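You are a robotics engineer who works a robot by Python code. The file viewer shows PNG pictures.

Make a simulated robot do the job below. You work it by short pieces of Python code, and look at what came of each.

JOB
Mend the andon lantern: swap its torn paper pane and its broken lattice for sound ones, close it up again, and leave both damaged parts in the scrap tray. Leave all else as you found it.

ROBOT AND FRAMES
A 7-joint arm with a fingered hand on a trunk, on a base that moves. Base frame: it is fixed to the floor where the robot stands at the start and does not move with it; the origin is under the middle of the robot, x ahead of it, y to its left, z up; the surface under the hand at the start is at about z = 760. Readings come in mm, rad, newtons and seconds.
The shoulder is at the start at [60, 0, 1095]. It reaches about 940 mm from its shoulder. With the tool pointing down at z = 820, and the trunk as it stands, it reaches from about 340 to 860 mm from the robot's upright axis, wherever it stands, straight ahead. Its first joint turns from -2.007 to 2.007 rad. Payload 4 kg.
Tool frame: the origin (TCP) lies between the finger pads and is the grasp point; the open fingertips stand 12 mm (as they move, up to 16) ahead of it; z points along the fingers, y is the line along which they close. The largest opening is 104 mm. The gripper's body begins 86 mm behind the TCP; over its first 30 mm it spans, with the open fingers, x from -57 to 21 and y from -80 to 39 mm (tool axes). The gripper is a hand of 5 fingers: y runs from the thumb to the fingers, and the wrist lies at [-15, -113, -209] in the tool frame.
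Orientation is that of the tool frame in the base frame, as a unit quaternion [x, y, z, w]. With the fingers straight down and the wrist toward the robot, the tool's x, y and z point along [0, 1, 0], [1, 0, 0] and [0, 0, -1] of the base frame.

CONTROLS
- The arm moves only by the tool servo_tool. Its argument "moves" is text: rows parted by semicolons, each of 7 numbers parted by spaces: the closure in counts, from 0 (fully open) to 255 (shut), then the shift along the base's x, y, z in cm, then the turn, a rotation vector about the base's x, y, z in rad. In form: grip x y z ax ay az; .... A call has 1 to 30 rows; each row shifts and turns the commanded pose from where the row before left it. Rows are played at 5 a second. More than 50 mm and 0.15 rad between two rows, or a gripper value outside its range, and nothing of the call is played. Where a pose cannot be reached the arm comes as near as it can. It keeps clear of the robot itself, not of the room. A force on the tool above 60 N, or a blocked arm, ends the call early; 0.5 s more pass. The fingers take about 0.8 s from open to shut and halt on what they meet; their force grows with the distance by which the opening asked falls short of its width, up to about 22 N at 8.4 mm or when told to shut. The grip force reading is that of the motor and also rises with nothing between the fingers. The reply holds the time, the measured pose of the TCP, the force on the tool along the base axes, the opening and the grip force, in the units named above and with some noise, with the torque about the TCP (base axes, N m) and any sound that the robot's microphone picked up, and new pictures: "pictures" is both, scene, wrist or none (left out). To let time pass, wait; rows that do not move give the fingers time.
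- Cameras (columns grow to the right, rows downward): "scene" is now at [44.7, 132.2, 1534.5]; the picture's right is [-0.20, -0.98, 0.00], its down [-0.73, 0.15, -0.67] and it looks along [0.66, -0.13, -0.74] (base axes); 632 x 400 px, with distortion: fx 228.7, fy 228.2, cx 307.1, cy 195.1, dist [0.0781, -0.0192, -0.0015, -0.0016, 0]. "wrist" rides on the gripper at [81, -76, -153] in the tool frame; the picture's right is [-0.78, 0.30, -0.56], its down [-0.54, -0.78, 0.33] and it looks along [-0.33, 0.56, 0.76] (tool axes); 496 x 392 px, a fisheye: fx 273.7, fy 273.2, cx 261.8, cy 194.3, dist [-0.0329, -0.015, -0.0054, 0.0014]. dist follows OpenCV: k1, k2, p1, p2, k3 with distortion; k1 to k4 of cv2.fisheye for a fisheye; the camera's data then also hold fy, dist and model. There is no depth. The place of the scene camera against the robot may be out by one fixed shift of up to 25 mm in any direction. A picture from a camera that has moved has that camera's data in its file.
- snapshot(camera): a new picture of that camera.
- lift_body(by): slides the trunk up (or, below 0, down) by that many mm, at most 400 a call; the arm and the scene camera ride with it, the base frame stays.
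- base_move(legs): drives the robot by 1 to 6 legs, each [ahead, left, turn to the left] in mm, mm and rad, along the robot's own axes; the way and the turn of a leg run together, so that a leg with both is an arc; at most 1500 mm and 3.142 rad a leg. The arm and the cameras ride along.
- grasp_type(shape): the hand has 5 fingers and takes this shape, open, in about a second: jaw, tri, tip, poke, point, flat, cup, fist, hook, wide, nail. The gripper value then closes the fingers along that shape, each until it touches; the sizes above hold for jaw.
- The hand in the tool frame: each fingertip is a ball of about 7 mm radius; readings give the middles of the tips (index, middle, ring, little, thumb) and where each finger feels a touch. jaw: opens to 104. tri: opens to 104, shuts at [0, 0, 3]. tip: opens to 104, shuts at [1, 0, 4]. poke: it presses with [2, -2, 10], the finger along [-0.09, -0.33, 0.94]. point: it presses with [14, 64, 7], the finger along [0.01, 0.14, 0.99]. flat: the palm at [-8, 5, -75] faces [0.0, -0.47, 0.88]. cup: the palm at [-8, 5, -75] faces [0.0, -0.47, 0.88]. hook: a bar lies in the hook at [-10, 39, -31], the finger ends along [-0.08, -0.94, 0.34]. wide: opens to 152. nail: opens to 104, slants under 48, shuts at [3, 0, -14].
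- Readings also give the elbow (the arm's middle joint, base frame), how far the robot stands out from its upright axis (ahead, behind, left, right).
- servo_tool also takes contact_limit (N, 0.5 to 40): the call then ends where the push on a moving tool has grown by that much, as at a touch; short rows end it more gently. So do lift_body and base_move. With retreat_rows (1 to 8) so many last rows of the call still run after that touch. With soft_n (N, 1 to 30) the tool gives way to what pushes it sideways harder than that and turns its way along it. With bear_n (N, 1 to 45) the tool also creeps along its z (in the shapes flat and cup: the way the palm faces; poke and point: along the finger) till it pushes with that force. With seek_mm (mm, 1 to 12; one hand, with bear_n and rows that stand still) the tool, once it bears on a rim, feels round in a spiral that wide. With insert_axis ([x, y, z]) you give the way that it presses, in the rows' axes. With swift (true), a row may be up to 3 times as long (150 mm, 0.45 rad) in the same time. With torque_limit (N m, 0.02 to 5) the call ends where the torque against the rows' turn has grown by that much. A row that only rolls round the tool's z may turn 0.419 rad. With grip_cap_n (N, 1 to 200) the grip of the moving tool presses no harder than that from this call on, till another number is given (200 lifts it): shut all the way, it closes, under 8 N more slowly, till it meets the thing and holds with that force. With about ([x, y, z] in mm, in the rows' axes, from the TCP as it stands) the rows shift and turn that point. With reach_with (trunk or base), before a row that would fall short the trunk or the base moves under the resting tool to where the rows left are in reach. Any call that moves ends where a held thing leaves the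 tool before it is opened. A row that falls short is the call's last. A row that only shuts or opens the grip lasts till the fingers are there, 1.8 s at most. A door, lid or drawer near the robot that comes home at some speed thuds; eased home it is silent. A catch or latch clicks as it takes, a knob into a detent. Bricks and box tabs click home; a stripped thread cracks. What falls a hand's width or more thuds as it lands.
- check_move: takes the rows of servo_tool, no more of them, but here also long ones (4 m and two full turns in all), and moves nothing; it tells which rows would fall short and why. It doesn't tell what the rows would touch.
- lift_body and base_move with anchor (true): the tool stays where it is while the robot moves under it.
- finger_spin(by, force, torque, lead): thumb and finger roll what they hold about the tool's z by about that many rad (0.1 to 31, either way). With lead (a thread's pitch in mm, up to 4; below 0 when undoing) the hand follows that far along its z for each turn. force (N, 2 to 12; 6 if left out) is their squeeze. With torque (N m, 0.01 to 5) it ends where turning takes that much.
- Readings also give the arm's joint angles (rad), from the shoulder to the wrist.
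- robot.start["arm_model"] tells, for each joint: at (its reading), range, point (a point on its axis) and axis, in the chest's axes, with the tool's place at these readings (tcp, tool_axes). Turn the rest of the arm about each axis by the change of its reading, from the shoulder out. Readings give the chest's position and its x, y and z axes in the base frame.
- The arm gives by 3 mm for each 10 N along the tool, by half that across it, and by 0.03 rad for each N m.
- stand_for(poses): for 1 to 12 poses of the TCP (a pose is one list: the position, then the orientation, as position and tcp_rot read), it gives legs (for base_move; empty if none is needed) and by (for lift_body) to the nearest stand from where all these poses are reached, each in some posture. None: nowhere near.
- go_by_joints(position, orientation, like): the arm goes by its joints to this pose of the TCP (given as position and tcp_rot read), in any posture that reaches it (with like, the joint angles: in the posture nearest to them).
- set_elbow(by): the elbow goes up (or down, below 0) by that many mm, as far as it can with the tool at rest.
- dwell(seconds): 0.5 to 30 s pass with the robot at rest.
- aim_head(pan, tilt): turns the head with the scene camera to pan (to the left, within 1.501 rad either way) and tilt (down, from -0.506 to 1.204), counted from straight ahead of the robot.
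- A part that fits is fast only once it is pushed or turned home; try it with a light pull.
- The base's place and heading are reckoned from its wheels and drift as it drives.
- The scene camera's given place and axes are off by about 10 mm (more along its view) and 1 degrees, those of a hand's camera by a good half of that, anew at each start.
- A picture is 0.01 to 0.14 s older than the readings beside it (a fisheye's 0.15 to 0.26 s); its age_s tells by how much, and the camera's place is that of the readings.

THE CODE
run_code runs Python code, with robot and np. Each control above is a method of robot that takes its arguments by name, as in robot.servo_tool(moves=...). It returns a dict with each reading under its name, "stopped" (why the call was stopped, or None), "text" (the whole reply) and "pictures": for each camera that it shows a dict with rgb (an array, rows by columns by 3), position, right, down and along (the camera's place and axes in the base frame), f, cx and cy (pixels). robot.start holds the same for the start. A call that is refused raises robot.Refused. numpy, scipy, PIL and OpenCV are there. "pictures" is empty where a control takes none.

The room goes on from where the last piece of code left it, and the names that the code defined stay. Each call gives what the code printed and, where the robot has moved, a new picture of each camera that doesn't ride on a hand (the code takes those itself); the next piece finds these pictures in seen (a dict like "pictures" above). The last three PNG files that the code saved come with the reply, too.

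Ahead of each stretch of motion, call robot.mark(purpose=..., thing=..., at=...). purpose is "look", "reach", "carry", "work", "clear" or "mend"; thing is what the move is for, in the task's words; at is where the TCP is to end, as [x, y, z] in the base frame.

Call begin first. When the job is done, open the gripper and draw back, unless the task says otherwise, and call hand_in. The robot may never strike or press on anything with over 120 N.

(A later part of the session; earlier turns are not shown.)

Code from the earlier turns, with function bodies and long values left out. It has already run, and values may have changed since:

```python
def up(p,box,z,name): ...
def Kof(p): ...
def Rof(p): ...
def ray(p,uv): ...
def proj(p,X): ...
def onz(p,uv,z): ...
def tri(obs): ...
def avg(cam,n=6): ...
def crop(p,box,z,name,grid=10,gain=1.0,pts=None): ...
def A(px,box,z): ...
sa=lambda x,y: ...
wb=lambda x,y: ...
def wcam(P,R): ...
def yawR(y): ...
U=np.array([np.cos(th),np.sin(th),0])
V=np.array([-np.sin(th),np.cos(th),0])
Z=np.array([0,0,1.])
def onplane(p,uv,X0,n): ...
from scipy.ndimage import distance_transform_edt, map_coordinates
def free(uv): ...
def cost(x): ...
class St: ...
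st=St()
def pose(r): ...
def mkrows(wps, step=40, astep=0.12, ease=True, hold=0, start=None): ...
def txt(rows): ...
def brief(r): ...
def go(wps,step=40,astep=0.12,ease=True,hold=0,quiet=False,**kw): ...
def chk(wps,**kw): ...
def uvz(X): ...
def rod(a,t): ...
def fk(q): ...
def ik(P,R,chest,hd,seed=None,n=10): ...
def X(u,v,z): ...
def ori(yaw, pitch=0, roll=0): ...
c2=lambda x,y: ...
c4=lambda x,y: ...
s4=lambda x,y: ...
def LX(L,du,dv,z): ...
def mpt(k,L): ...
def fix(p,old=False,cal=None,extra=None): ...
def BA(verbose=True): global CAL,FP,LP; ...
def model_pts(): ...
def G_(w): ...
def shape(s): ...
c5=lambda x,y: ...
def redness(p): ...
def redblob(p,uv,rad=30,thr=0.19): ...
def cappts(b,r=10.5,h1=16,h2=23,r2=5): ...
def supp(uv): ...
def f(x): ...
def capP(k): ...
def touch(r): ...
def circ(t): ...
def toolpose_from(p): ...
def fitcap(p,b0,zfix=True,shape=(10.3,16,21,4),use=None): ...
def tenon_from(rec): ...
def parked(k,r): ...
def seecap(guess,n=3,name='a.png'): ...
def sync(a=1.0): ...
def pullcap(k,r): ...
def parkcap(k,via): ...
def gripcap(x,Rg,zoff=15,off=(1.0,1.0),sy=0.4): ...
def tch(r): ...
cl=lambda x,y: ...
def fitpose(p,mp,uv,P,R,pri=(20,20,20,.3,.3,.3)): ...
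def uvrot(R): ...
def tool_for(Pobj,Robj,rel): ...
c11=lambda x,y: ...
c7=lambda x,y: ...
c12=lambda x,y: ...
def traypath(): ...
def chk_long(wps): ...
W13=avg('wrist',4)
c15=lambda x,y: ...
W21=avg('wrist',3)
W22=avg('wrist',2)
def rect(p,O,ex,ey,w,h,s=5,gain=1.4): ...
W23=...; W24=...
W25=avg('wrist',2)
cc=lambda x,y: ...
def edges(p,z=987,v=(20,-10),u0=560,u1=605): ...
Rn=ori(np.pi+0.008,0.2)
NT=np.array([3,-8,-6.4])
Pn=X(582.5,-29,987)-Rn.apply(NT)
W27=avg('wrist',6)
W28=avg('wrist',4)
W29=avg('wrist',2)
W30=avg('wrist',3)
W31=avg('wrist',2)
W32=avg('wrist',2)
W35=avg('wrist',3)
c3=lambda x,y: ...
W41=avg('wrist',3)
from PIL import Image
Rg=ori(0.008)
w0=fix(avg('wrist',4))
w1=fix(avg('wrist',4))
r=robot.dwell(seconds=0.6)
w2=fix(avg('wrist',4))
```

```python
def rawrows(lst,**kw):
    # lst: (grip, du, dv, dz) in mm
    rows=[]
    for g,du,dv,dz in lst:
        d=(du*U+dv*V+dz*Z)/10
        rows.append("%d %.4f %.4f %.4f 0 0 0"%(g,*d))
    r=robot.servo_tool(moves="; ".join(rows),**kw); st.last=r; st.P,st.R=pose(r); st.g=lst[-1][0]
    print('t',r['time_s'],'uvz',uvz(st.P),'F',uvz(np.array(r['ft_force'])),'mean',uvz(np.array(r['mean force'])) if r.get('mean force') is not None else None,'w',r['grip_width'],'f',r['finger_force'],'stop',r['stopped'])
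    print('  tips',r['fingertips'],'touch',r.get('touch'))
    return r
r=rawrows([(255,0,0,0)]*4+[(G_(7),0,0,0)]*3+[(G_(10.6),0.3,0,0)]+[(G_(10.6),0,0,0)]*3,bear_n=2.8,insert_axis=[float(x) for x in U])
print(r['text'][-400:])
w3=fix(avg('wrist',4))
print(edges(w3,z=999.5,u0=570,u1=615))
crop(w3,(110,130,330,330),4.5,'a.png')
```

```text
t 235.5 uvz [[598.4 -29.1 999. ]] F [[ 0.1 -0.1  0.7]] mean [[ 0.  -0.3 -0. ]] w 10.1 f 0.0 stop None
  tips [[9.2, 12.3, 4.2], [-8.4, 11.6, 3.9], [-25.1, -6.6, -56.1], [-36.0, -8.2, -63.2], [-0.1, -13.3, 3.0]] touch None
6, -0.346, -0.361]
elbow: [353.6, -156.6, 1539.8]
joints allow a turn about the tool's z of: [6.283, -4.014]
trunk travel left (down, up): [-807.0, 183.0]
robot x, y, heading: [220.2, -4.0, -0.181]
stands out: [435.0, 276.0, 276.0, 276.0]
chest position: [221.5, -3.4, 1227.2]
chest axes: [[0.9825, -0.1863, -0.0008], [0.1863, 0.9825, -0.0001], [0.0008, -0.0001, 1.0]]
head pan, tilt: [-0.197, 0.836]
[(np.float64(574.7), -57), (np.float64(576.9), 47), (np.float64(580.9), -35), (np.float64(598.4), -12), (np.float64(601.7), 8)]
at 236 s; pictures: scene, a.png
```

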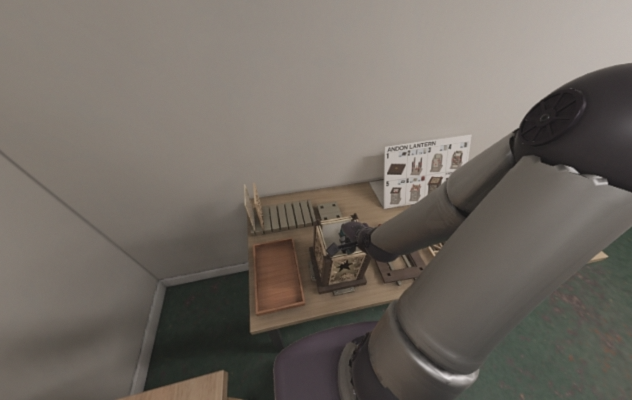

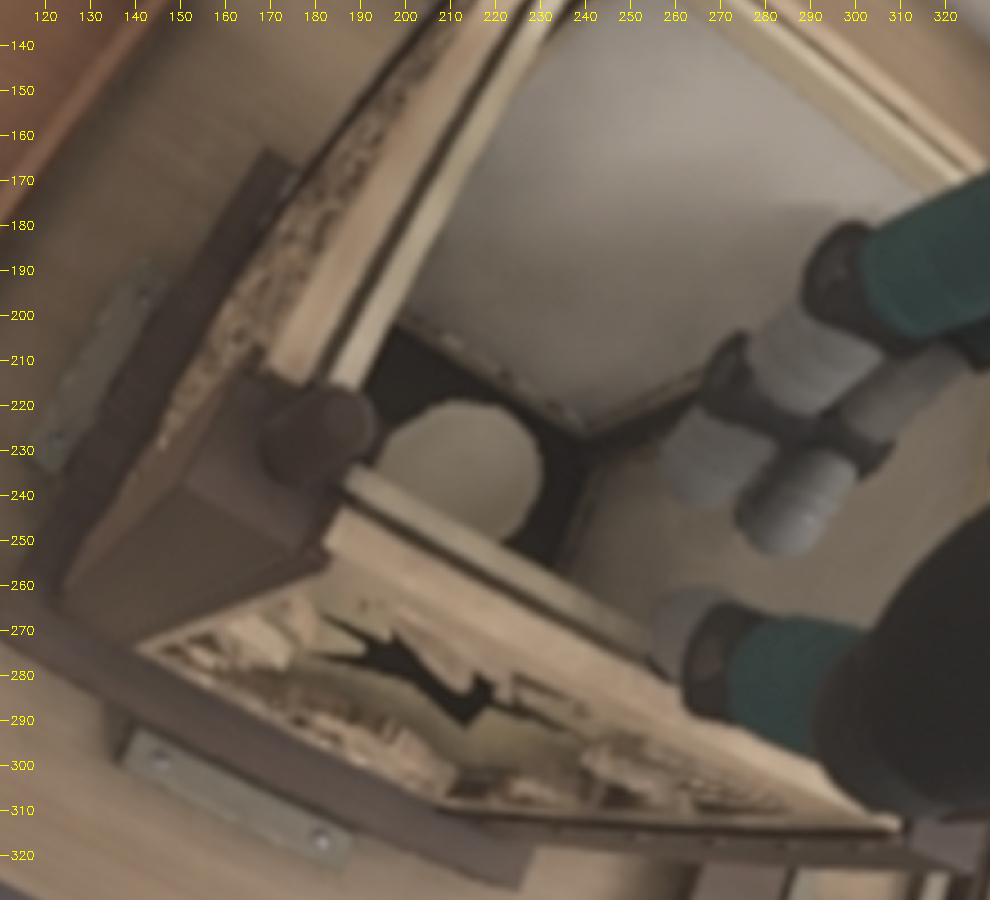

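```python
print(edges(w3,z=987,u0=560,u1=605))
import types
names=[k for k,v in globals().items() if not k.startswith('_') and not isinstance(v,(types.ModuleType,))]
print(names)
for k in names:
    v=globals()[k]
    if isinstance(v,dict) and 'fingertips' in v:
        print(k,v.get('time_s'),v.get('shape'),uvz(np.array(v['position'])),v['grip_width'],v['finger_force'],v['fingertips'],v.get('touch'))
    elif isinstance(v,dict) and 'rgb' in v:
        print(k,'pic',v.get('model'),uvz(np.array(v['position'])).round(0))
Image.fromarray(np.uint8(w3['rgb'])).resize((992,784),Image.LANCZOS).save('w.png')
```

```text
[(np.float64(562.5), -10), (np.float64(564.0), 26), (np.float64(566.0), 10), (np.float64(569.1), 8), (np.float64(572.5), 14), (np.float64(578.8), -53), (np.float64(581.2), 48), (np.float64(585.6), -33), (np.float64(604.5), -12)]
['robot', 'seen', 's', 'k', 'v', 'r', 'sc', 'w', 'wr', 'up', 'Rot', 'Kof', 'Rof', 'ray', 'proj', 'onz', 'tri', 'avg', 'crop', 'S0', 'W0', 'A', 'sa', 'wb', 'pairs', 'a', 'b', 'R0', 'P0', 'Rct', 'pct', 'wcam', 'RD', 'yawR', 'th', 'U', 'V', 'Z', 'onplane', 'tilt', 'n', 'uv', 'minimize', 'distance_transform_edt', 'map_coordinates', 'mask', 'yy', 'xx', 'bad', 'sd', 'free', 'C', 'G', 'cost', 'best', 'i', 'rs', 'x0', 'o', 'f', 'x', 'p', 'Slerp', 'PchipInterpolator', 'St', 'st', 'pose', 'mkrows', 'txt', 'brief', 'go', 'chk', 'RL', 'wps', 'S1', 'W1', 'uvz', 'bb', 'z', 't', 'least_squares', 'AM', 'q0', 'QL', 'PT', 'AX', 'T0', 'RT0', 'rod', 'fk', 'ik', 'X', 'ori', 'keys', 'ub', 'vb', 'P', 'R', 't0', 'zc', 'Ra', 'Pa', 'L', 'W2', 'W3', 'S3', 'c2', 'obs', 'ow', 'W4', 'S4', 'c4', 's4', 'views', 'OB', 'SG', 'LP', 'LX', 'mpt', 'CAL', 'fix', 'FING', 'BA', 'FP', 'tips', 'model_pts', 'G_', 'shape', 'cap', 'Rg', 'W5', 'c5', 't5', 'ConvexHull', 'redness', 'redblob',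 'cappts', 'DIRS', 'supp', 'dat', 'ks', 'CAPS', 'capP', 'touch', 'Pg', 'circ', 'tch', 'ps', 'REC', 'W6', 'toolpose_from', 'fitcap', 'nm', 'w_', 'r_', 'c', 'e', 'sync', 'PARK', 'tenon_from', 'parked', 'seecap', 'W7', 'gripcap', 'pullcap', 'NAME', 'parkcap', 'W8', 'W9', 'CEN', 'W10', 'pts', 'hub', 'WL0', 'cl', 'fitpose', 'RT', 'uvrot', 'LM', 'relP', 'relR', 'Rs', 'tool_for', 'rel', 'Pt', 'Rt', 'sc_', 'vc', 'p2', 'u1', 'u2', 'WLp', 'Pf', 'W11', 'c11', 'd', 'F', 'c7', 'LPt', 'CAL_old', 'kk', 'WF0', 'WF1', 'Rc', 'WF2', 'S12', 'W12', 'c12', 'traypath', 'chk_long', 'ch', 'P_', 'R_', 'm', 'q', 'W13', 'p12', 'a_', 'b_', 'W14', 'W15', 'c15', 'W16', 'W17', 'W18', 'W19', 'W20', 'W21', 'W22', 'rect', 'ims', 'W23', 'W24', 'W25', 'cc', 'W26', 'xs', 'edges', 'Rn', 'NT', 'Pn', 'W27', 'W28', 'W29', 'W30', 'W31', 'W32', 'W33', 'W34', 'W35', 'c3', 'W36', 'W37', 'S37', 'W38', 'W39', 'Ca', 'W40', 'W41', 'w0', 'w1', 'w2', 'rawrows', 'w3']
s pic radial [[ 262.  169. 1667.]]
r 235.5 tri [[598.4 -29.1 999. ]] 10.1 0.0 [[9.2, 12.3, 4.2], [-8.4, 11.6, 3.9], [-25.1, -6.6, -56.1], [-36.0, -8.2, -63.2], [-0.1, -13.3, 3.0]] None
sc pic radial [[  20.  138. 1534.]]
w pic fisheye [[ 500.   51. 1134.]]
wr pic fisheye [[ 389.   32. 1225.]]
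S0 pic radial [[  20.  138. 1534.]]
W0 pic fisheye [[ 389.   32. 1225.]]
p pic fisheye [[ 504.   61. 1132.]]
S1 pic radial [[  21.  136. 1535.]]
W1 pic fisheye [[ 651. -372. 1053.]]
W2 pic fisheye [[ 298. -212. 1140.]]
W3 pic fisheye [[ 297. -212. 1275.]]
S3 pic radial [[  19.  136. 1669.]]
W4 pic fisheye [[ 470. -228. 1275.]]
S4 pic radial [[ 261.  167. 1669.]]
W5 pic fisheye [[ 606.  -80. 1201.]]
W6 pic fisheye [[ 605.  -79. 1194.]]
w_ pic fisheye [[ 605.  -79. 1194.]]
r_ 22.4 tri [[ 715.6  -98.  1040.4]] 10.6 15.3 [[9.9, 18.7, 3.5], [-9.3, 8.5, 4.0], [-24.7, -4.2, -65.5], [-36.4, -6.0, -70.7], [0.1, -10.0, 2.7]] [[8.1, 14.3, 3.5], [-4.9, 6.4, 3.2], None, None, [1.7, -6.9, 1.5]]
W7 pic fisheye [[ 471.   24. 1199.]]
W8 pic fisheye [[ 697.  150. 1194.]]
W9 pic fisheye [[ 593.   14. 1196.]]
W10 pic fisheye [[ 543.   14. 1205.]]
WL0 pic fisheye [[ 545.   13. 1159.]]
p2 pic fisheye [[ 290. -205. 1137.]]
WLp pic fisheye [[ 538. -452.  993.]]
W11 pic fisheye [[ 499.   52. 1202.]]
WF0 pic fisheye [[ 496.   52. 1147.]]
WF1 pic fisheye [[ 495.   53. 1165.]]
WF2 pic fisheye [[ 491.   53. 1183.]]
S12 pic radial [[ 261.  167. 1668.]]
W12 pic fisheye [[ 496.   53. 1185.]]
W13 pic fisheye [[ 500.   53. 1139.]]
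p12 pic fisheye [[ 500.   64. 1182.]]
W14 pic fisheye [[ 505.   55. 1139.]]
W15 pic fisheye [[ 507.   55. 1148.]]
W16 pic fisheye [[ 507.   54. 1148.]]
W17 pic fisheye [[ 505.   53. 1136.]]
W18 pic fisheye [[ 503.   53. 1138.]]
W19 pic fisheye [[ 502.   54. 1144.]]
W20 pic fisheye [[ 504.   54. 1136.]]
W21 pic fisheye [[ 513.   52. 1126.]]
W22 pic fisheye [[ 516.   53. 1155.]]
W23 pic fisheye [[ 516.   53. 1123.]]
W24 pic fisheye [[ 514.   53. 1133.]]
W25 pic fisheye [[ 513.   54. 1098.]]
W26 pic fisheye [[ 501.   51. 1170.]]
W27 pic fisheye [[ 622. -108. 1158.]]
W28 pic fisheye [[ 622. -109. 1143.]]
W29 pic fisheye [[ 620. -108. 1141.]]
W30 pic fisheye [[ 620. -108. 1141.]]
W31 pic fisheye [[ 620. -108. 1141.]]
W32 pic fisheye [[ 622. -107. 1146.]]
W33 pic fisheye [[ 499.   77. 1157.]]
W34 pic fisheye [[ 501.   77. 1135.]]
W35 pic fisheye [[ 500.   94. 1133.]]
W36 pic fisheye [[ 503.   95. 1134.]]
W37 pic fisheye [[ 502.   96. 1142.]]
S37 pic radial [[ 262.  169. 1667.]]
W38 pic fisheye [[ 502.   97. 1135.]]
W39 pic fisheye [[ 502.   97. 1130.]]
W40 pic fisheye [[ 502.   84. 1133.]]
W41 pic fisheye [[ 500.   51. 1134.]]
w0 pic fisheye [[ 505.   61. 1135.]]
w1 pic fisheye [[ 506.   62. 1148.]]
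w2 pic fisheye [[ 519.   62. 1148.]]
w3 pic fisheye [[ 525.   62. 1150.]]
at 236 s; pictures: w.png
```

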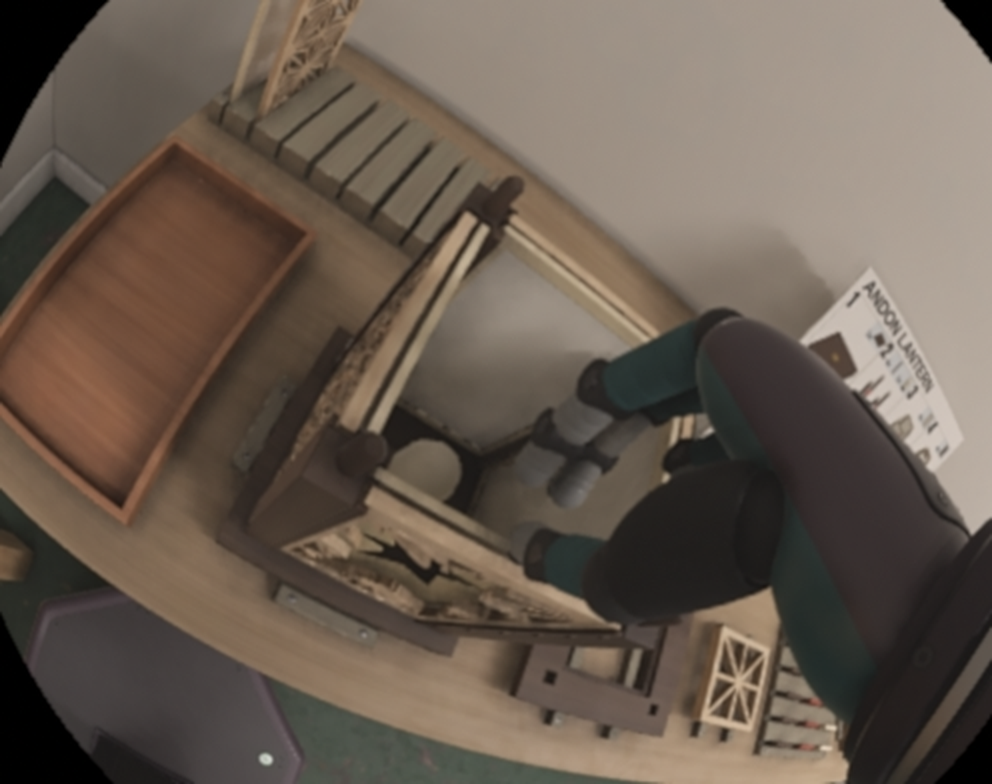

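```python
def mont(ps,box,z,name,cols=3):
    ims=[]
    for p in ps:
        crop(p,box,z,'_t.png',grid=0); ims.append(np.array(Image.open('_t.png')))
    while len(ims)%cols: ims.append(ims[0]*0)
    Image.fromarray(np.vstack([np.hstack(ims[i:i+cols]) for i in range(0,len(ims),cols)])).save(name)
import os
mont([W21,W22,W23,W24,W25,W13],(150,150,350,330),2.2,'a.png')
mont([W27,W28,W29,W30,W31,W32],(210,170,350,300),3.2,'b.png')
os.remove('_t.png')
print(NT, uvz(Pn), uvrot(Rn))
```

```text
[ 3.  -8.  -6.4] [[575.9 -26.1 979.1]] [-2.125  2.108 -0.213]
at 236 s; pictures: a.png, b.png
```

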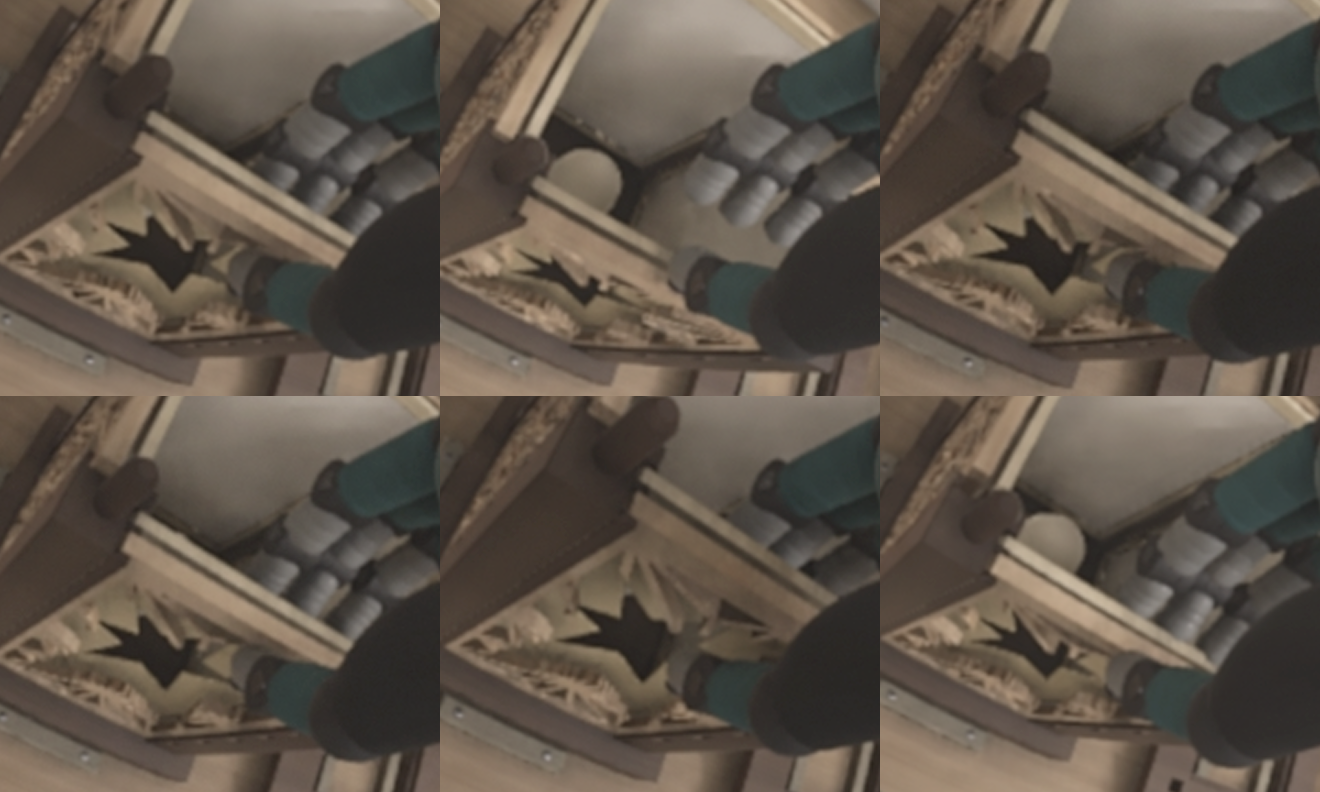

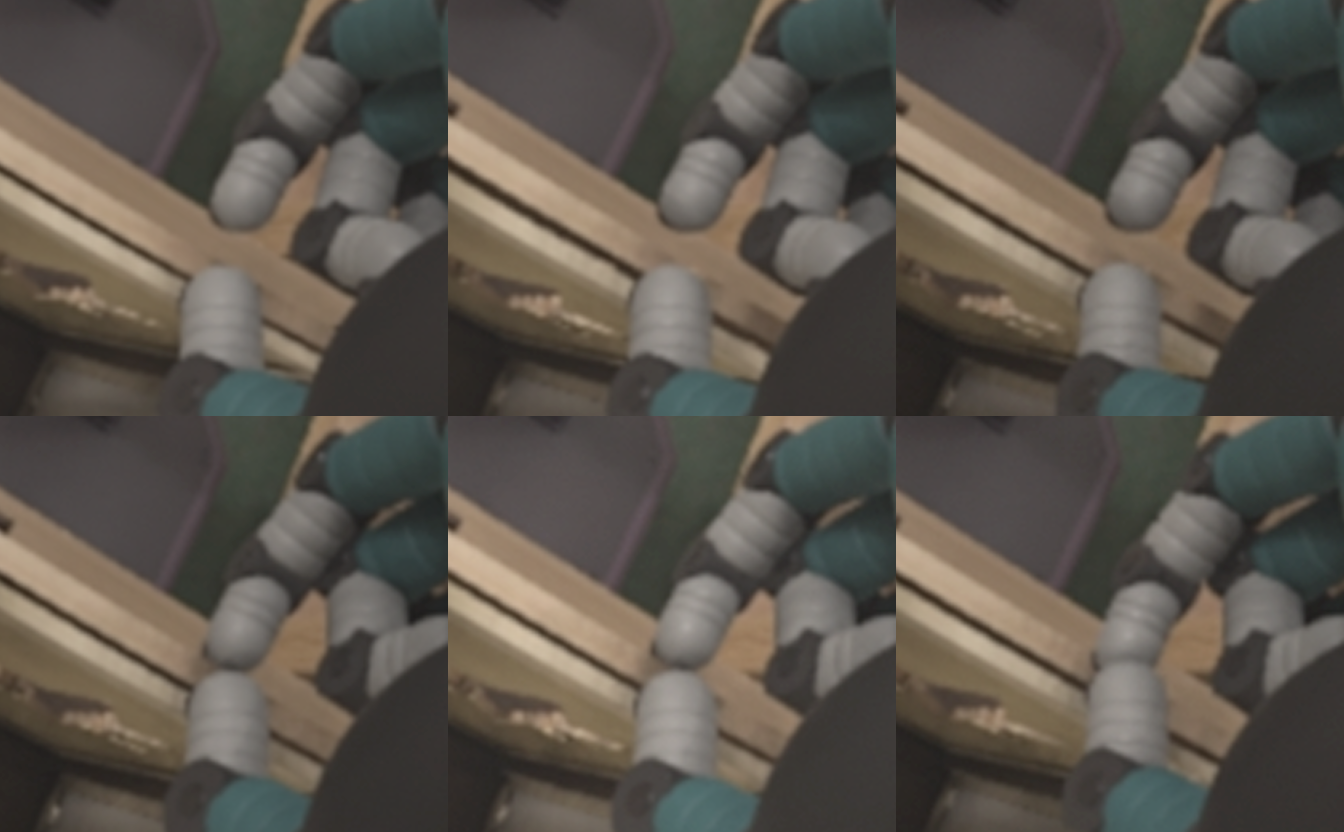

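```python
robot.mark(purpose='mend',thing='torn paper pane',at=[float(x) for x in X(579.4,-29.3,972)])
r=go([(X(590,-29.3,1001.5),Rg,G_(18)),(X(580,-29.3,998),Rg,G_(20)),(X(579.4,-29.3,972),Rg,G_(20))],step=10,hold=1,contact_limit=4)
print(uvz(pose(r)[0]))
r=rawrows([(255,0,0,0)]*4,grip_cap_n=1.5)
w4=fix(avg('wrist',4))
print(edges(w4))
crop(w4,(110,130,330,330),4.5,'a.png')
```

```text
time_s: 237.8 | position: [565.3, -133.2, 972.3] | tcp_rot: [0.766, 0.642, 0.004, 0.0] | ft_force: [-0.3, 0.8, -0.6] | wrist_torque: [0.01, 0.0, 0.03] | grip_width: 18.8 | finger_force: 0.1 | fingertips: [[8.8, 16.9, 3.6], [-9.8, 16.4, 3.1], [-25.7, -7.2, -54.4], [-36.8, -8.5, -61.8], [0.6, -18.1, 2.9]] | joint angles: [0.883, 0.588, 0.489, 2.534, -0.138, -0.496, -0.412] | elbow: [371.9, -184.5, 1519.3] | joints allow a turn about the tool's z of: [6.283, -4.189]
   err [1.2 2.2 0.3] [ 0.005 -0.006  0.001] stopped: None rows 7
[[580.2 -26.9 972.3]]
t 243.5 uvz [[579.9 -26.7 972.5]] F [[-0.8  0.1 -1.1]] mean [[-0.3  0.   0.2]] w 8.5 f 1.5 stop None
  tips [[8.8, 12.1, 4.0], [-9.1, 12.0, 4.4], [-24.8, -7.2, -58.0], [-36.7, -7.7, -63.8], [-0.1, -12.9, 3.5]] touch [[8.0, 5.9, 3.7], [-8.5, 6.5, 4.0], None, None, [0.2, -5.5, 4.3]]
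[(np.float64(565.9), 5), (np.float64(568.4), 13), (np.float64(573.2), 14), (np.float64(579.4), -47), (np.float64(581.1), 38), (np.float64(585.5), -24), (np.float64(588.7), -8), (np.float64(590.8), 4)]
at 244 s; pictures: scene, a.png
```

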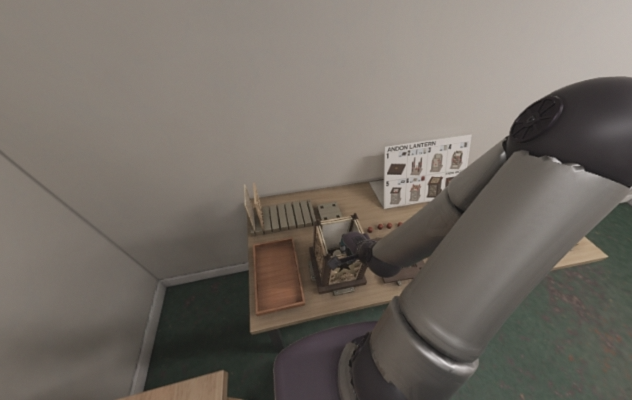

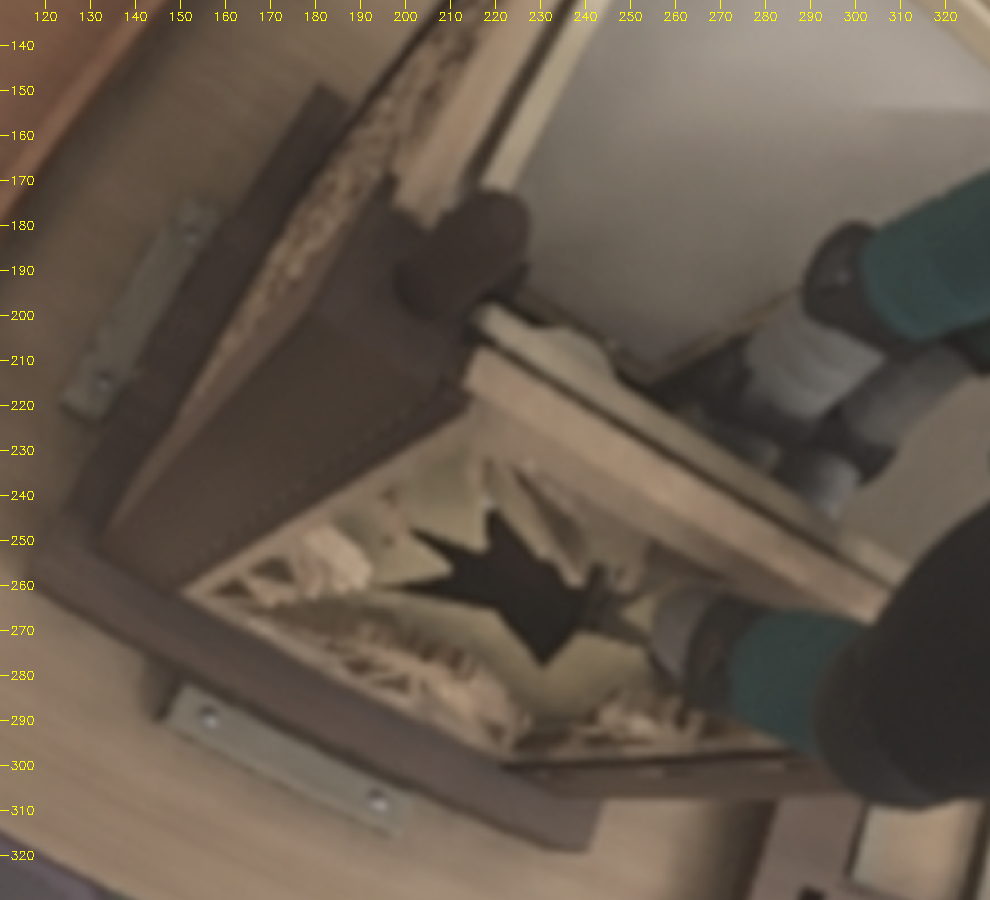

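```python
robot.mark(purpose='work',thing='broken lattice and torn paper pane',at=[float(x) for x in X(579.9,-26.7,984)])
r=rawrows([(255,0,0,2.3)]*5+[(255,0,0,0)]*3)
w5=fix(avg('wrist',4))
print(edges(w5))
crop(w5,(110,130,330,330),4.5,'a.png')
```

```text
t 246.1 uvz [[578.2 -26.4 983.9]] F [[ 0.2 -0.9 -1.3]] mean [[-0.3  0.  -1.6]] w 8.4 f 1.9 stop None
  tips [[8.8, 12.1, 4.0], [-9.1, 12.0, 4.4], [-24.8, -7.2, -58.0], [-36.7, -7.7, -63.8], [-0.1, -12.9, 3.5]] touch [[7.6, 6.3, 4.2], [-8.8, 5.3, 4.6], None, None, [0.5, -5.7, 4.2]]
[(np.float64(564.4), -5), (np.float64(567.9), 17), (np.float64(572.4), 25), (np.float64(578.6), -49), (np.float64(580.3), 37), (np.float64(584.6), -22), (np.float64(588.9), -5), (np.float64(590.2), -4)]
at 247 s; pictures: scene, a.png
```

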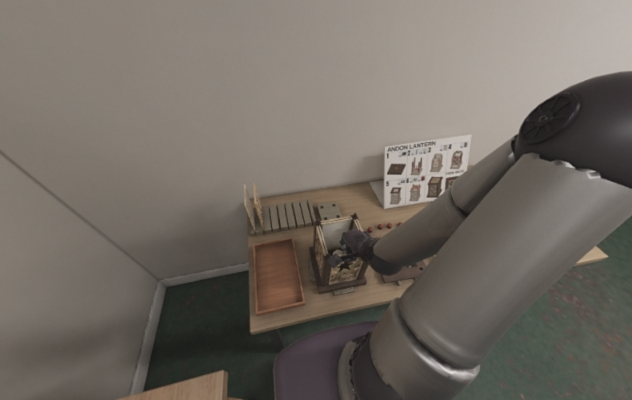

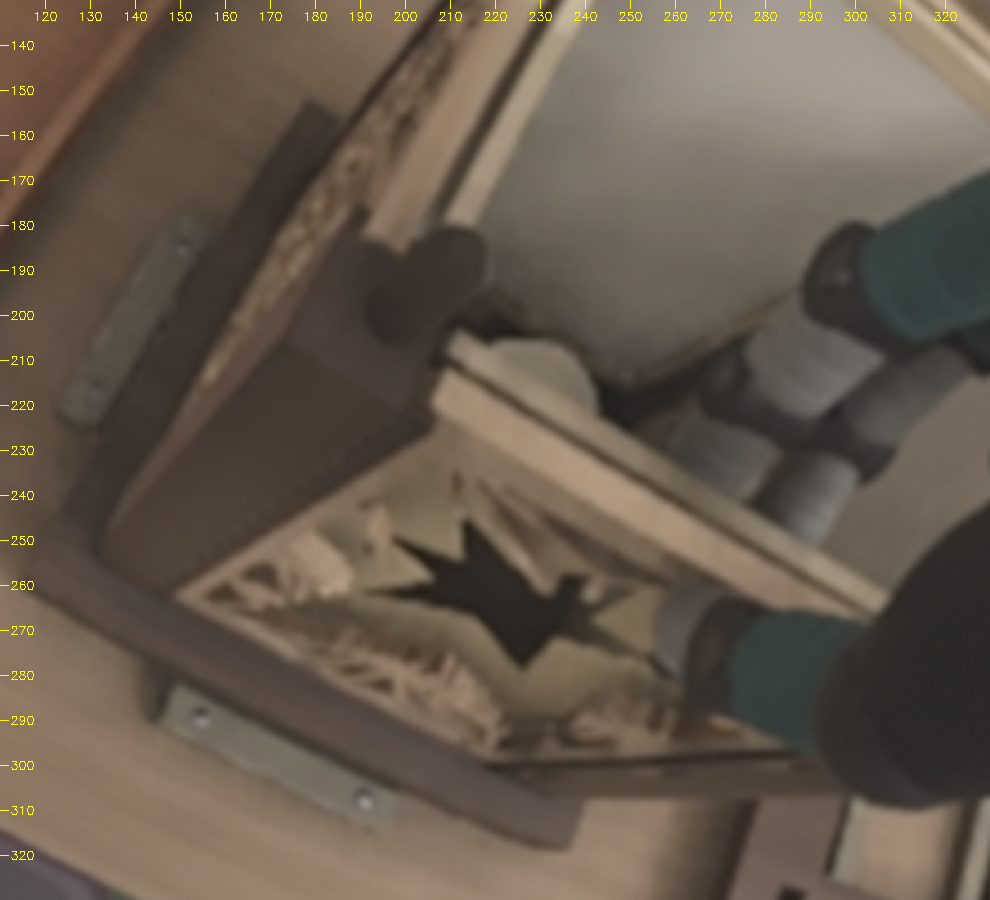

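```python
robot.mark(purpose='reach',thing='broken lattice',at=[float(x) for x in X(581.5,16,985.5)])
r=go([(X(580,-24,984.5),Rg,G_(27))],ease=False,quiet=True)
r=go([(X(581.5,0,985.5),Rg,G_(28)),(X(581.5,14.5,985.5),Rg,G_(28))],step=12,hold=1)
print(uvz(pose(r)[0]))
w6=fix(avg('wrist',4))
print(edges(w6,v=(0,-20)))
P,R=pose(r)
tips=np.array([P+R.apply(t) for t in r['fingertips']]); print(uvz(tips))
post=np.array([X(579.1+a,36.9+b,987) for a in(-12,12) for b in(-12,12)])
crop(w6,(190,170,330,310),7,'a.png',pts=np.vstack([post,tips[[0,1,4]]]),gain=1.5)
```

```text
err [ 1.2 -0.7  0.6] [-0.004  0.005  0.   ] stopped: None rows 1
time_s: 249.9 | position: [573.4, -94.9, 985.9] | tcp_rot: [0.767, 0.642, -0.003, -0.002] | ft_force: [0.9, 0.1, -0.7] | wrist_torque: [-0.03, -0.01, 0.02] | grip_width: 27.8 | finger_force: 0.0 | fingertips: [[9.2, 21.0, 4.2], [-9.3, 21.5, 4.3], [-25.4, -6.6, -54.8], [-36.2, -8.0, -62.1], [0.4, -21.9, 2.8]] | joint angles: [0.681, 0.499, 0.49, 2.566, 0.077, -0.492, -0.407] | elbow: [387.3, -141.1, 1533.6] | joints allow a turn about the tool's z of: [6.109, -4.189]
   err [-0.8 -2.2  0.4] [-0.001  0.007  0.   ] stopped: None rows 6
[[581.1  12.2 985.9]]
[(np.float64(567.3), 4), (np.float64(570.8), 7), (np.float64(573.0), 21), (np.float64(579.3), -34), (np.float64(581.3), 41), (np.float64(585.5), -28)]
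[[ 602.    21.6  981.5]
 [ 602.6    3.1  981.5]
 [ 575.1  -13.1 1040.8]
 [ 573.8  -23.9 1048.1]
 [ 559.2   12.4  983.3]]
at 250 s; pictures: scene, a.png
```

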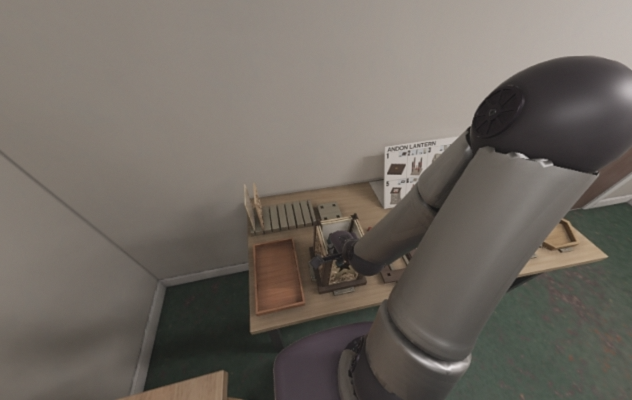

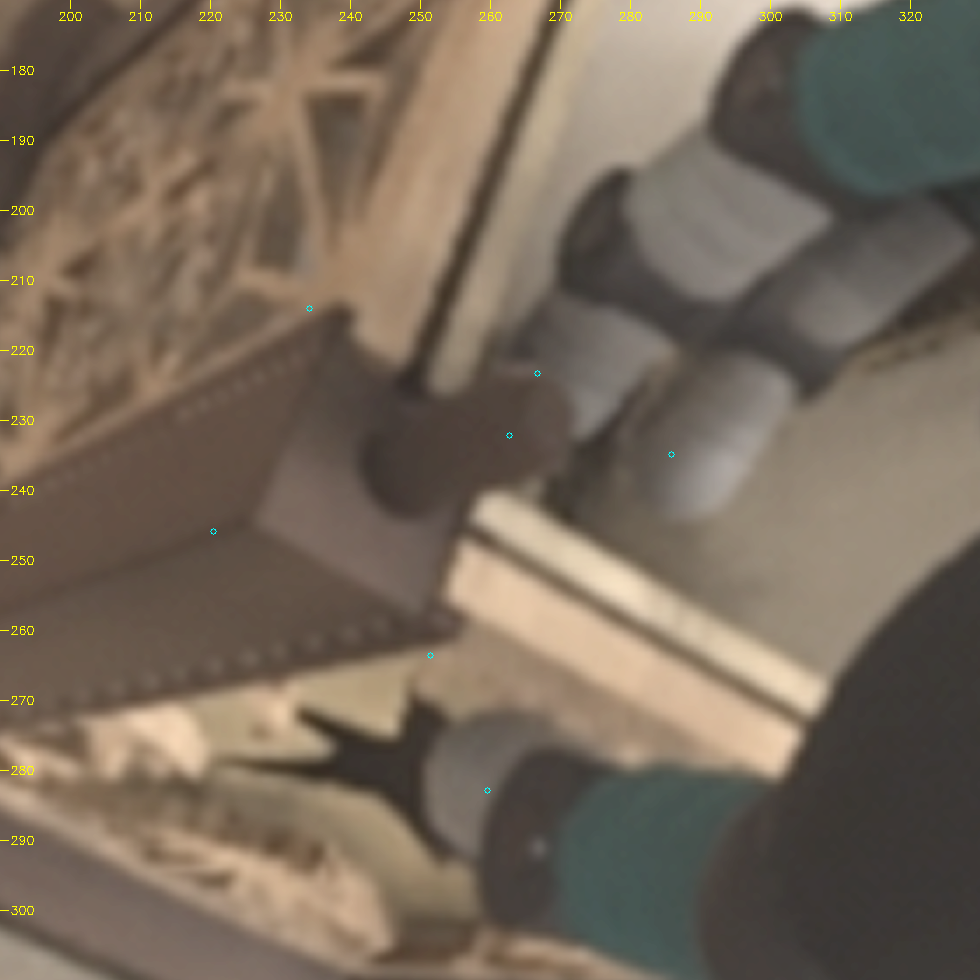

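```python
for nm,px in dict(ob=(238.5,213.5),of=(226.5,244.5),inf=(255.5,260.5),latTL_out=(253.3,255.5),pap_in=(260.5,240.2),sidepap_in=(257.5,224.5),sidepap_in2=(270.5,175),sidepap_out=(251,223),sidelat_out=(240.5,216)).items():
    print(nm,[uvz(onz(w6,px,z)).round(1) for z in (987,)])
# same post seen in earlier pictures
for nm,pic,px in [('w0 of',w0,(168.5,203)),('w0 inf',w0,(201,226)),('w0 ob',w0,(184,177))]:
    print(nm,uvz(onz(pic,px,987)).round(1))
print(uvz(w6['position']))
crop(w6,(240,180,310,260),13,'a.png',pts=np.vstack([post,tips[[0,1,4]]]),gain=1.6)
```

```text
ob [array([[593.2,  46.3, 987. ]])]
of [array([[570. ,  45.7, 987. ]])]
inf [array([[570.4,  22.9, 987. ]])]
latTL_out [array([[572.7,  25.7, 987. ]])]
pap_in [array([[585. ,  24.5, 987. ]])]
sidepap_in [array([[594. ,  30.7, 987. ]])]
sidepap_in2 [array([[635.9,  35. , 987. ]])]
sidepap_out [array([[592.3,  35.6, 987. ]])]
sidelat_out [array([[592.4,  44.4, 987. ]])]
w0 of [[569.4  48.9 987. ]]
w0 inf [[568.   25.2 987. ]]
w0 ob [[589.8  48.8 987. ]]
[[ 509.7  100.9 1135.7]]
at 250 s; pictures: a.png
```

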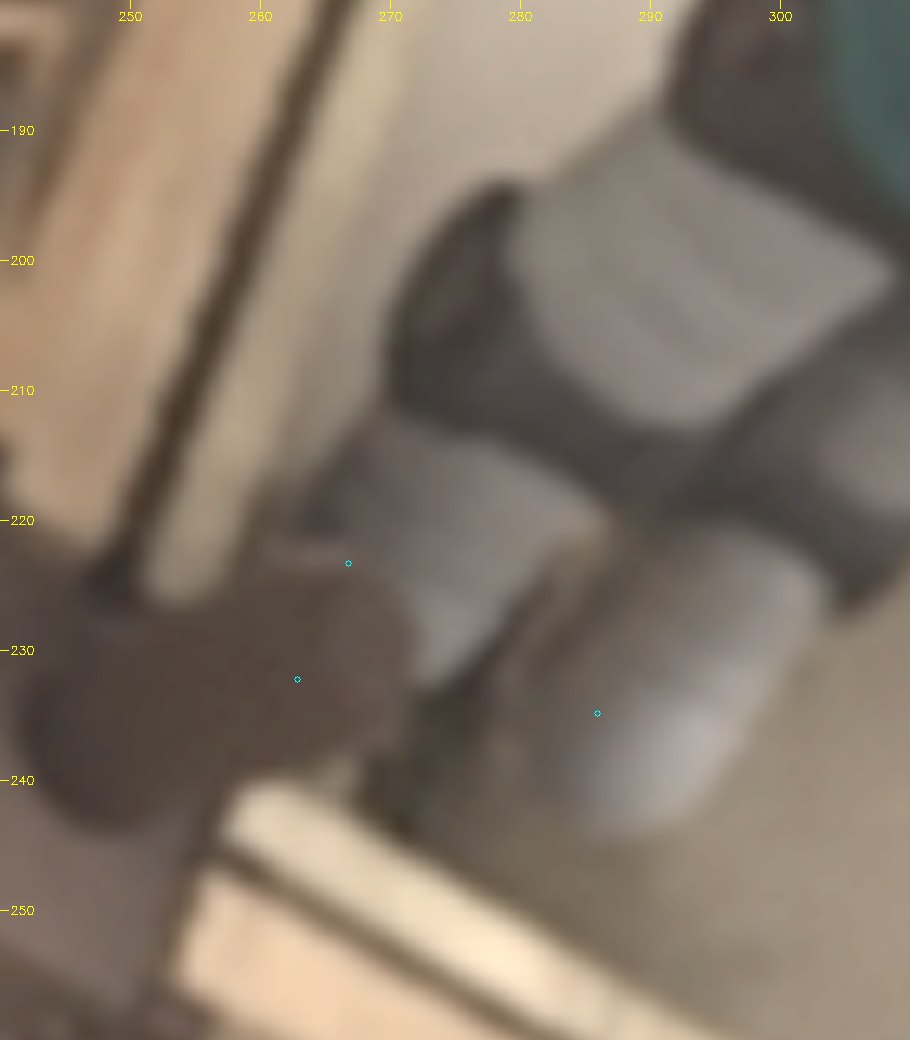

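```python
from scipy.signal import find_peaks
def edgesv(p,z=987,u=(600,620),v0=20,v1=55,h=3):
    vs=np.arange(v0,v1,0.1); prof=0; g=p['rgb'].astype(float).mean(2)
    for uu in np.linspace(u[0],u[1],15):
        uv=proj(p,uu*U+vs[:,None]*V+z*Z); prof=prof+map_coordinates(g,[uv[:,1],uv[:,0]],order=3)/15
    d=np.gradient(prof,0.1); a,_=find_peaks(d,height=h); b,_=find_peaks(-d,height=h)
    return sorted([(float(round(vs[i],1)),int(d[i])) for i in list(a)+list(b)])
for nm,p in [('w6',w6),('w5',w5),('w4',w4),('w3',w3),('w0',w0),('W41',fix(W41) if False else W41),('W35',W35)]:
    print(nm,uvz(p['position']),edgesv(p,u=(597,612)),'|',edgesv(p,u=(670,690)))
```

```text
w6 [[ 509.7  100.9 1135.7]] [(27.2, 9), (31.2, 13), (35.5, -32), (37.8, 36), (40.0, -3), (42.3, 3), (44.4, -6), (47.8, -13), (52.3, -4)] | [(29.6, -9), (32.0, 27), (36.4, -57), (38.5, 54), (44.9, -32), (49.8, -9), (54.7, 3)]
w5 [[ 504.2   61.9 1133.3]] [(33.2, 25), (35.4, 4), (37.3, -47), (40.0, 37), (41.9, -3), (46.7, -19), (48.3, -9), (50.1, 13), (51.8, -6), (53.0, 5), (54.8, -28)] | [(25.7, -5), (29.9, -15), (31.4, -16), (33.7, 67), (38.3, -62), (40.9, 59), (47.6, -43), (51.9, 30)]
w4 [[ 505.    62.6 1122.8]] [(28.3, -4), (33.6, 22), (35.9, 4), (37.8, -44), (40.5, 45), (42.3, -3), (46.9, -20), (50.9, 12), (52.5, -7), (53.6, 5)] | [(26.0, -4), (31.7, -17), (33.9, 67), (38.7, -63), (41.1, 64), (47.7, -46), (49.9, -18), (52.5, 30)]
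w3 [[ 524.9   62.4 1149.9]] [(20.1, -5), (22.2, -7), (33.0, 66), (37.5, -67), (40.2, 55), (42.2, -5), (44.6, 3), (46.8, -27), (50.0, 6), (51.7, -7), (53.5, 5)] | [(25.5, -3), (27.1, -4), (30.2, -15), (31.5, -15), (33.7, 63), (38.3, -64), (40.6, 59), (47.3, -42), (49.6, -18), (52.3, 27)]
w0 [[ 505.4   60.9 1134.8]] [(33.4, 34), (37.6, -57), (40.2, 42), (42.1, -3), (47.2, -18), (49.7, 9), (51.1, -3), (52.0, 3), (53.9, -27)] | [(25.1, -5), (29.7, -14), (30.9, -15), (33.2, 65), (37.9, -63), (40.1, 62), (46.8, -43), (51.4, 29), (54.4, -3)]
W41 [[ 500.5   51.  1134.3]] [(22.2, 30), (26.5, -54), (29.2, 44), (31.2, -3), (36.0, -20), (39.3, 14), (41.8, -10), (43.9, -24), (45.5, 26), (52.3, 5)] | [(20.2, -17), (22.4, 66), (27.2, -65), (29.5, 63), (36.3, -42), (38.4, -22), (41.1, 28), (45.0, -3), (50.8, -42), (52.7, 45)]
W35 [[ 499.8   93.5 1133.2]] [(22.7, 12), (28.5, 11), (32.7, -37), (35.2, 38), (41.7, -8), (44.8, -16), (48.4, -5), (50.4, 4), (53.7, 14)] | [(22.1, -3), (26.9, -12), (29.3, 44), (33.9, -59), (36.2, 54), (42.8, -35), (46.4, -9), (48.5, -5), (54.1, 13)]
at 250 s; pictures: none, as the robot has not moved
```

```python
r=go([(X(583.2,17.6,985.3),Rg,G_(24))],hold=2,ease=False)
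print(uvz(pose(r)[0]),r.get('touch'))
keepP,keepR=st.P.copy(),st.R
r=rawrows([(G_(15),0,0,0)]*4,grip_cap_n=8.5)
st.P,st.R=keepP,keepR
w7=fix(avg('wrist',4))
print(edges(w7,v=(0,-20)),edgesv(w7,u=(605,620)))
crop(w7,(190,170,330,310),7,'a.png',gain=1.5)
```

```text
time_s: 250.6 | position: [576.3, -93.3, 985.3] | tcp_rot: [0.766, 0.642, -0.003, -0.001] | ft_force: [0.1, 0.5, -0.3] | mean force: [0.06, 0.0, -0.39] | wrist_torque: [0.0, 0.0, 0.0] | grip_width: 24.7 | finger_force: 0.1 | fingertips: [[8.2, 19.2, 3.3], [-9.0, 19.5, 4.8], [-25.4, -6.6, -54.8], [-35.9, -9.2, -62.8], [-0.6, -20.6, 2.6]] | joint angles: [0.656, 0.504, 0.485, 2.56, 0.098, -0.496, -0.41] | elbow: [392.5, -139.3, 1533.9] | joints allow a turn about the tool's z of: [6.109, -4.189]
   err [-0.2 -3.3  0. ] [-0.002  0.006  0.001] stopped: None rows 3
[[583.6  14.3 985.3]] None
t 252.2 uvz [[583.5  14.2 985.3]] F [[-1.2 -1.1  0.1]] mean [[-0.1  0.  -0.4]] w 12.4 f 0.1 stop None
  tips [[7.8, 13.5, 4.3], [-8.2, 13.9, 3.9], [-25.3, -7.3, -57.5], [-36.9, -8.8, -63.0], [-0.9, -15.2, 3.0]] touch [None, None, None, None, [0.2, -8.2, 3.0]]
[(np.float64(579.9), 15), (np.float64(582.4), -13), (np.float64(584.4), 17), (np.float64(588.4), -14)] [(24.0, -4), (25.8, -3), (28.5, 3), (31.1, 21), (38.5, -22), (41.3, 26), (48.2, -3), (51.3, -15)]
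at 252 s; pictures: scene, a.png
```

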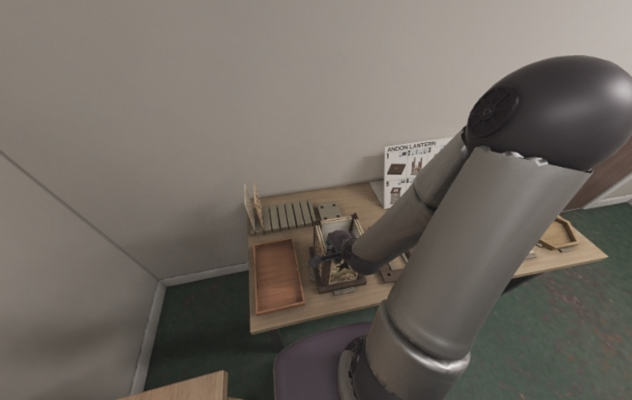

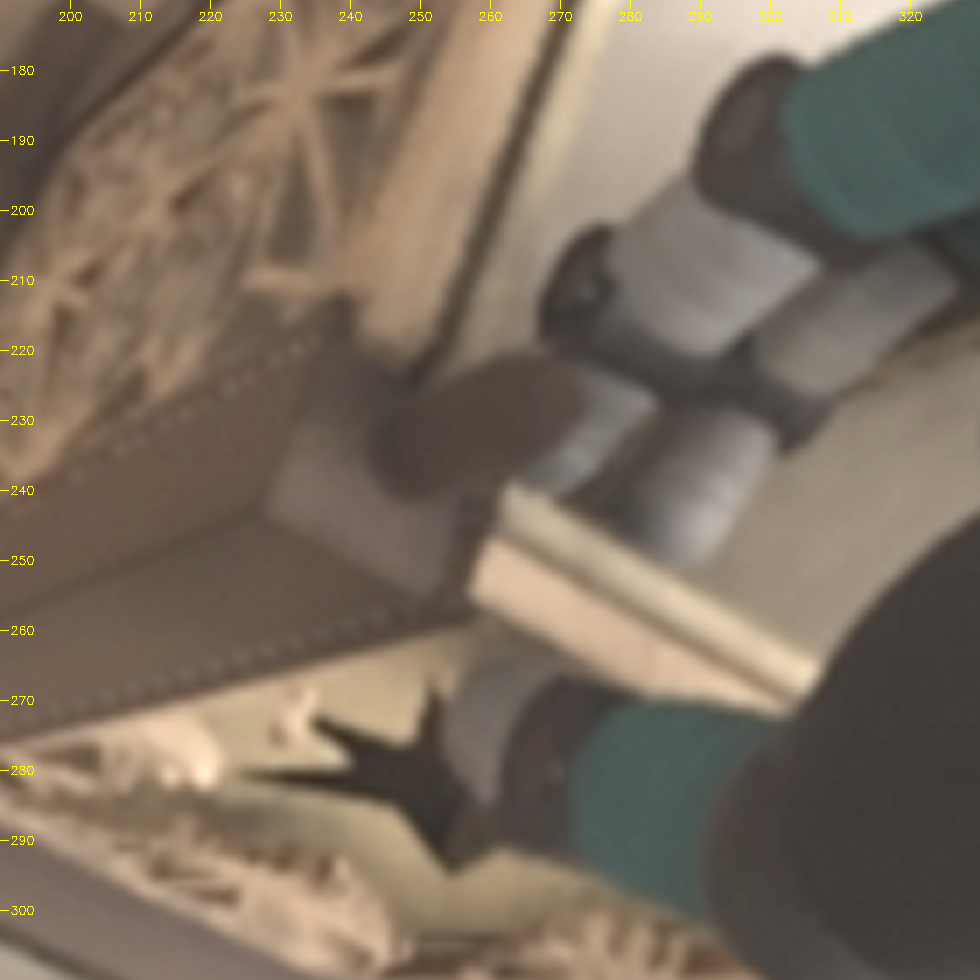

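```python
robot.mark(purpose='mend',thing='broken lattice',at=[float(x) for x in X(582.5,17.3,985.3)])
r=go([(None,None,G_(27))],hold=1,quiet=True)
r=go([(X(582.0,20.8,985.3),Rg,G_(27))],hold=2,ease=False)
print(uvz(pose(r)[0]),r.get('touch'))
w8=fix(avg('wrist',4))
print(edges(w8,v=(0,-20)),edgesv(w8,u=(610,625)))
crop(w8,(190,170,330,310),7,'a.png',gain=1.5)
```

```text
err [-0.2 -3.4 -0.1] [-0.002  0.006  0.001] stopped: None rows 2
time_s: 254.1 | position: [576.2, -89.1, 986.4] | tcp_rot: [0.766, 0.642, -0.003, -0.001] | ft_force: [-0.9, 0.7, 0.4] | mean force: [-0.18, -0.05, 0.01] | wrist_torque: [-0.01, 0.0, 0.02] | grip_width: 25.0 | finger_force: 0.0 | fingertips: [[8.1, 20.2, 5.2], [-8.9, 19.8, 4.2], [-26.0, -7.0, -54.8], [-35.7, -9.5, -61.5], [-0.4, -21.8, 3.5]] | joint angles: [0.646, 0.499, 0.487, 2.567, 0.112, -0.503, -0.41] | elbow: [392.5, -139.2, 1533.5] | joints allow a turn about the tool's z of: [6.109, -4.189]
   err [ 0.3 -2.5  1.1] [-0.002  0.006  0.001] stopped: None rows 3
[[582.8  18.4 986.4]] None
[(np.float64(571.8), 16), (np.float64(577.7), -21), (np.float64(579.8), 27), (np.float64(584.1), -19)] [(28.9, -6), (31.8, 4), (34.5, 17), (38.7, -28), (40.9, 30), (51.3, -23), (53.8, 5)]
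at 254 s; pictures: scene, a.png
```

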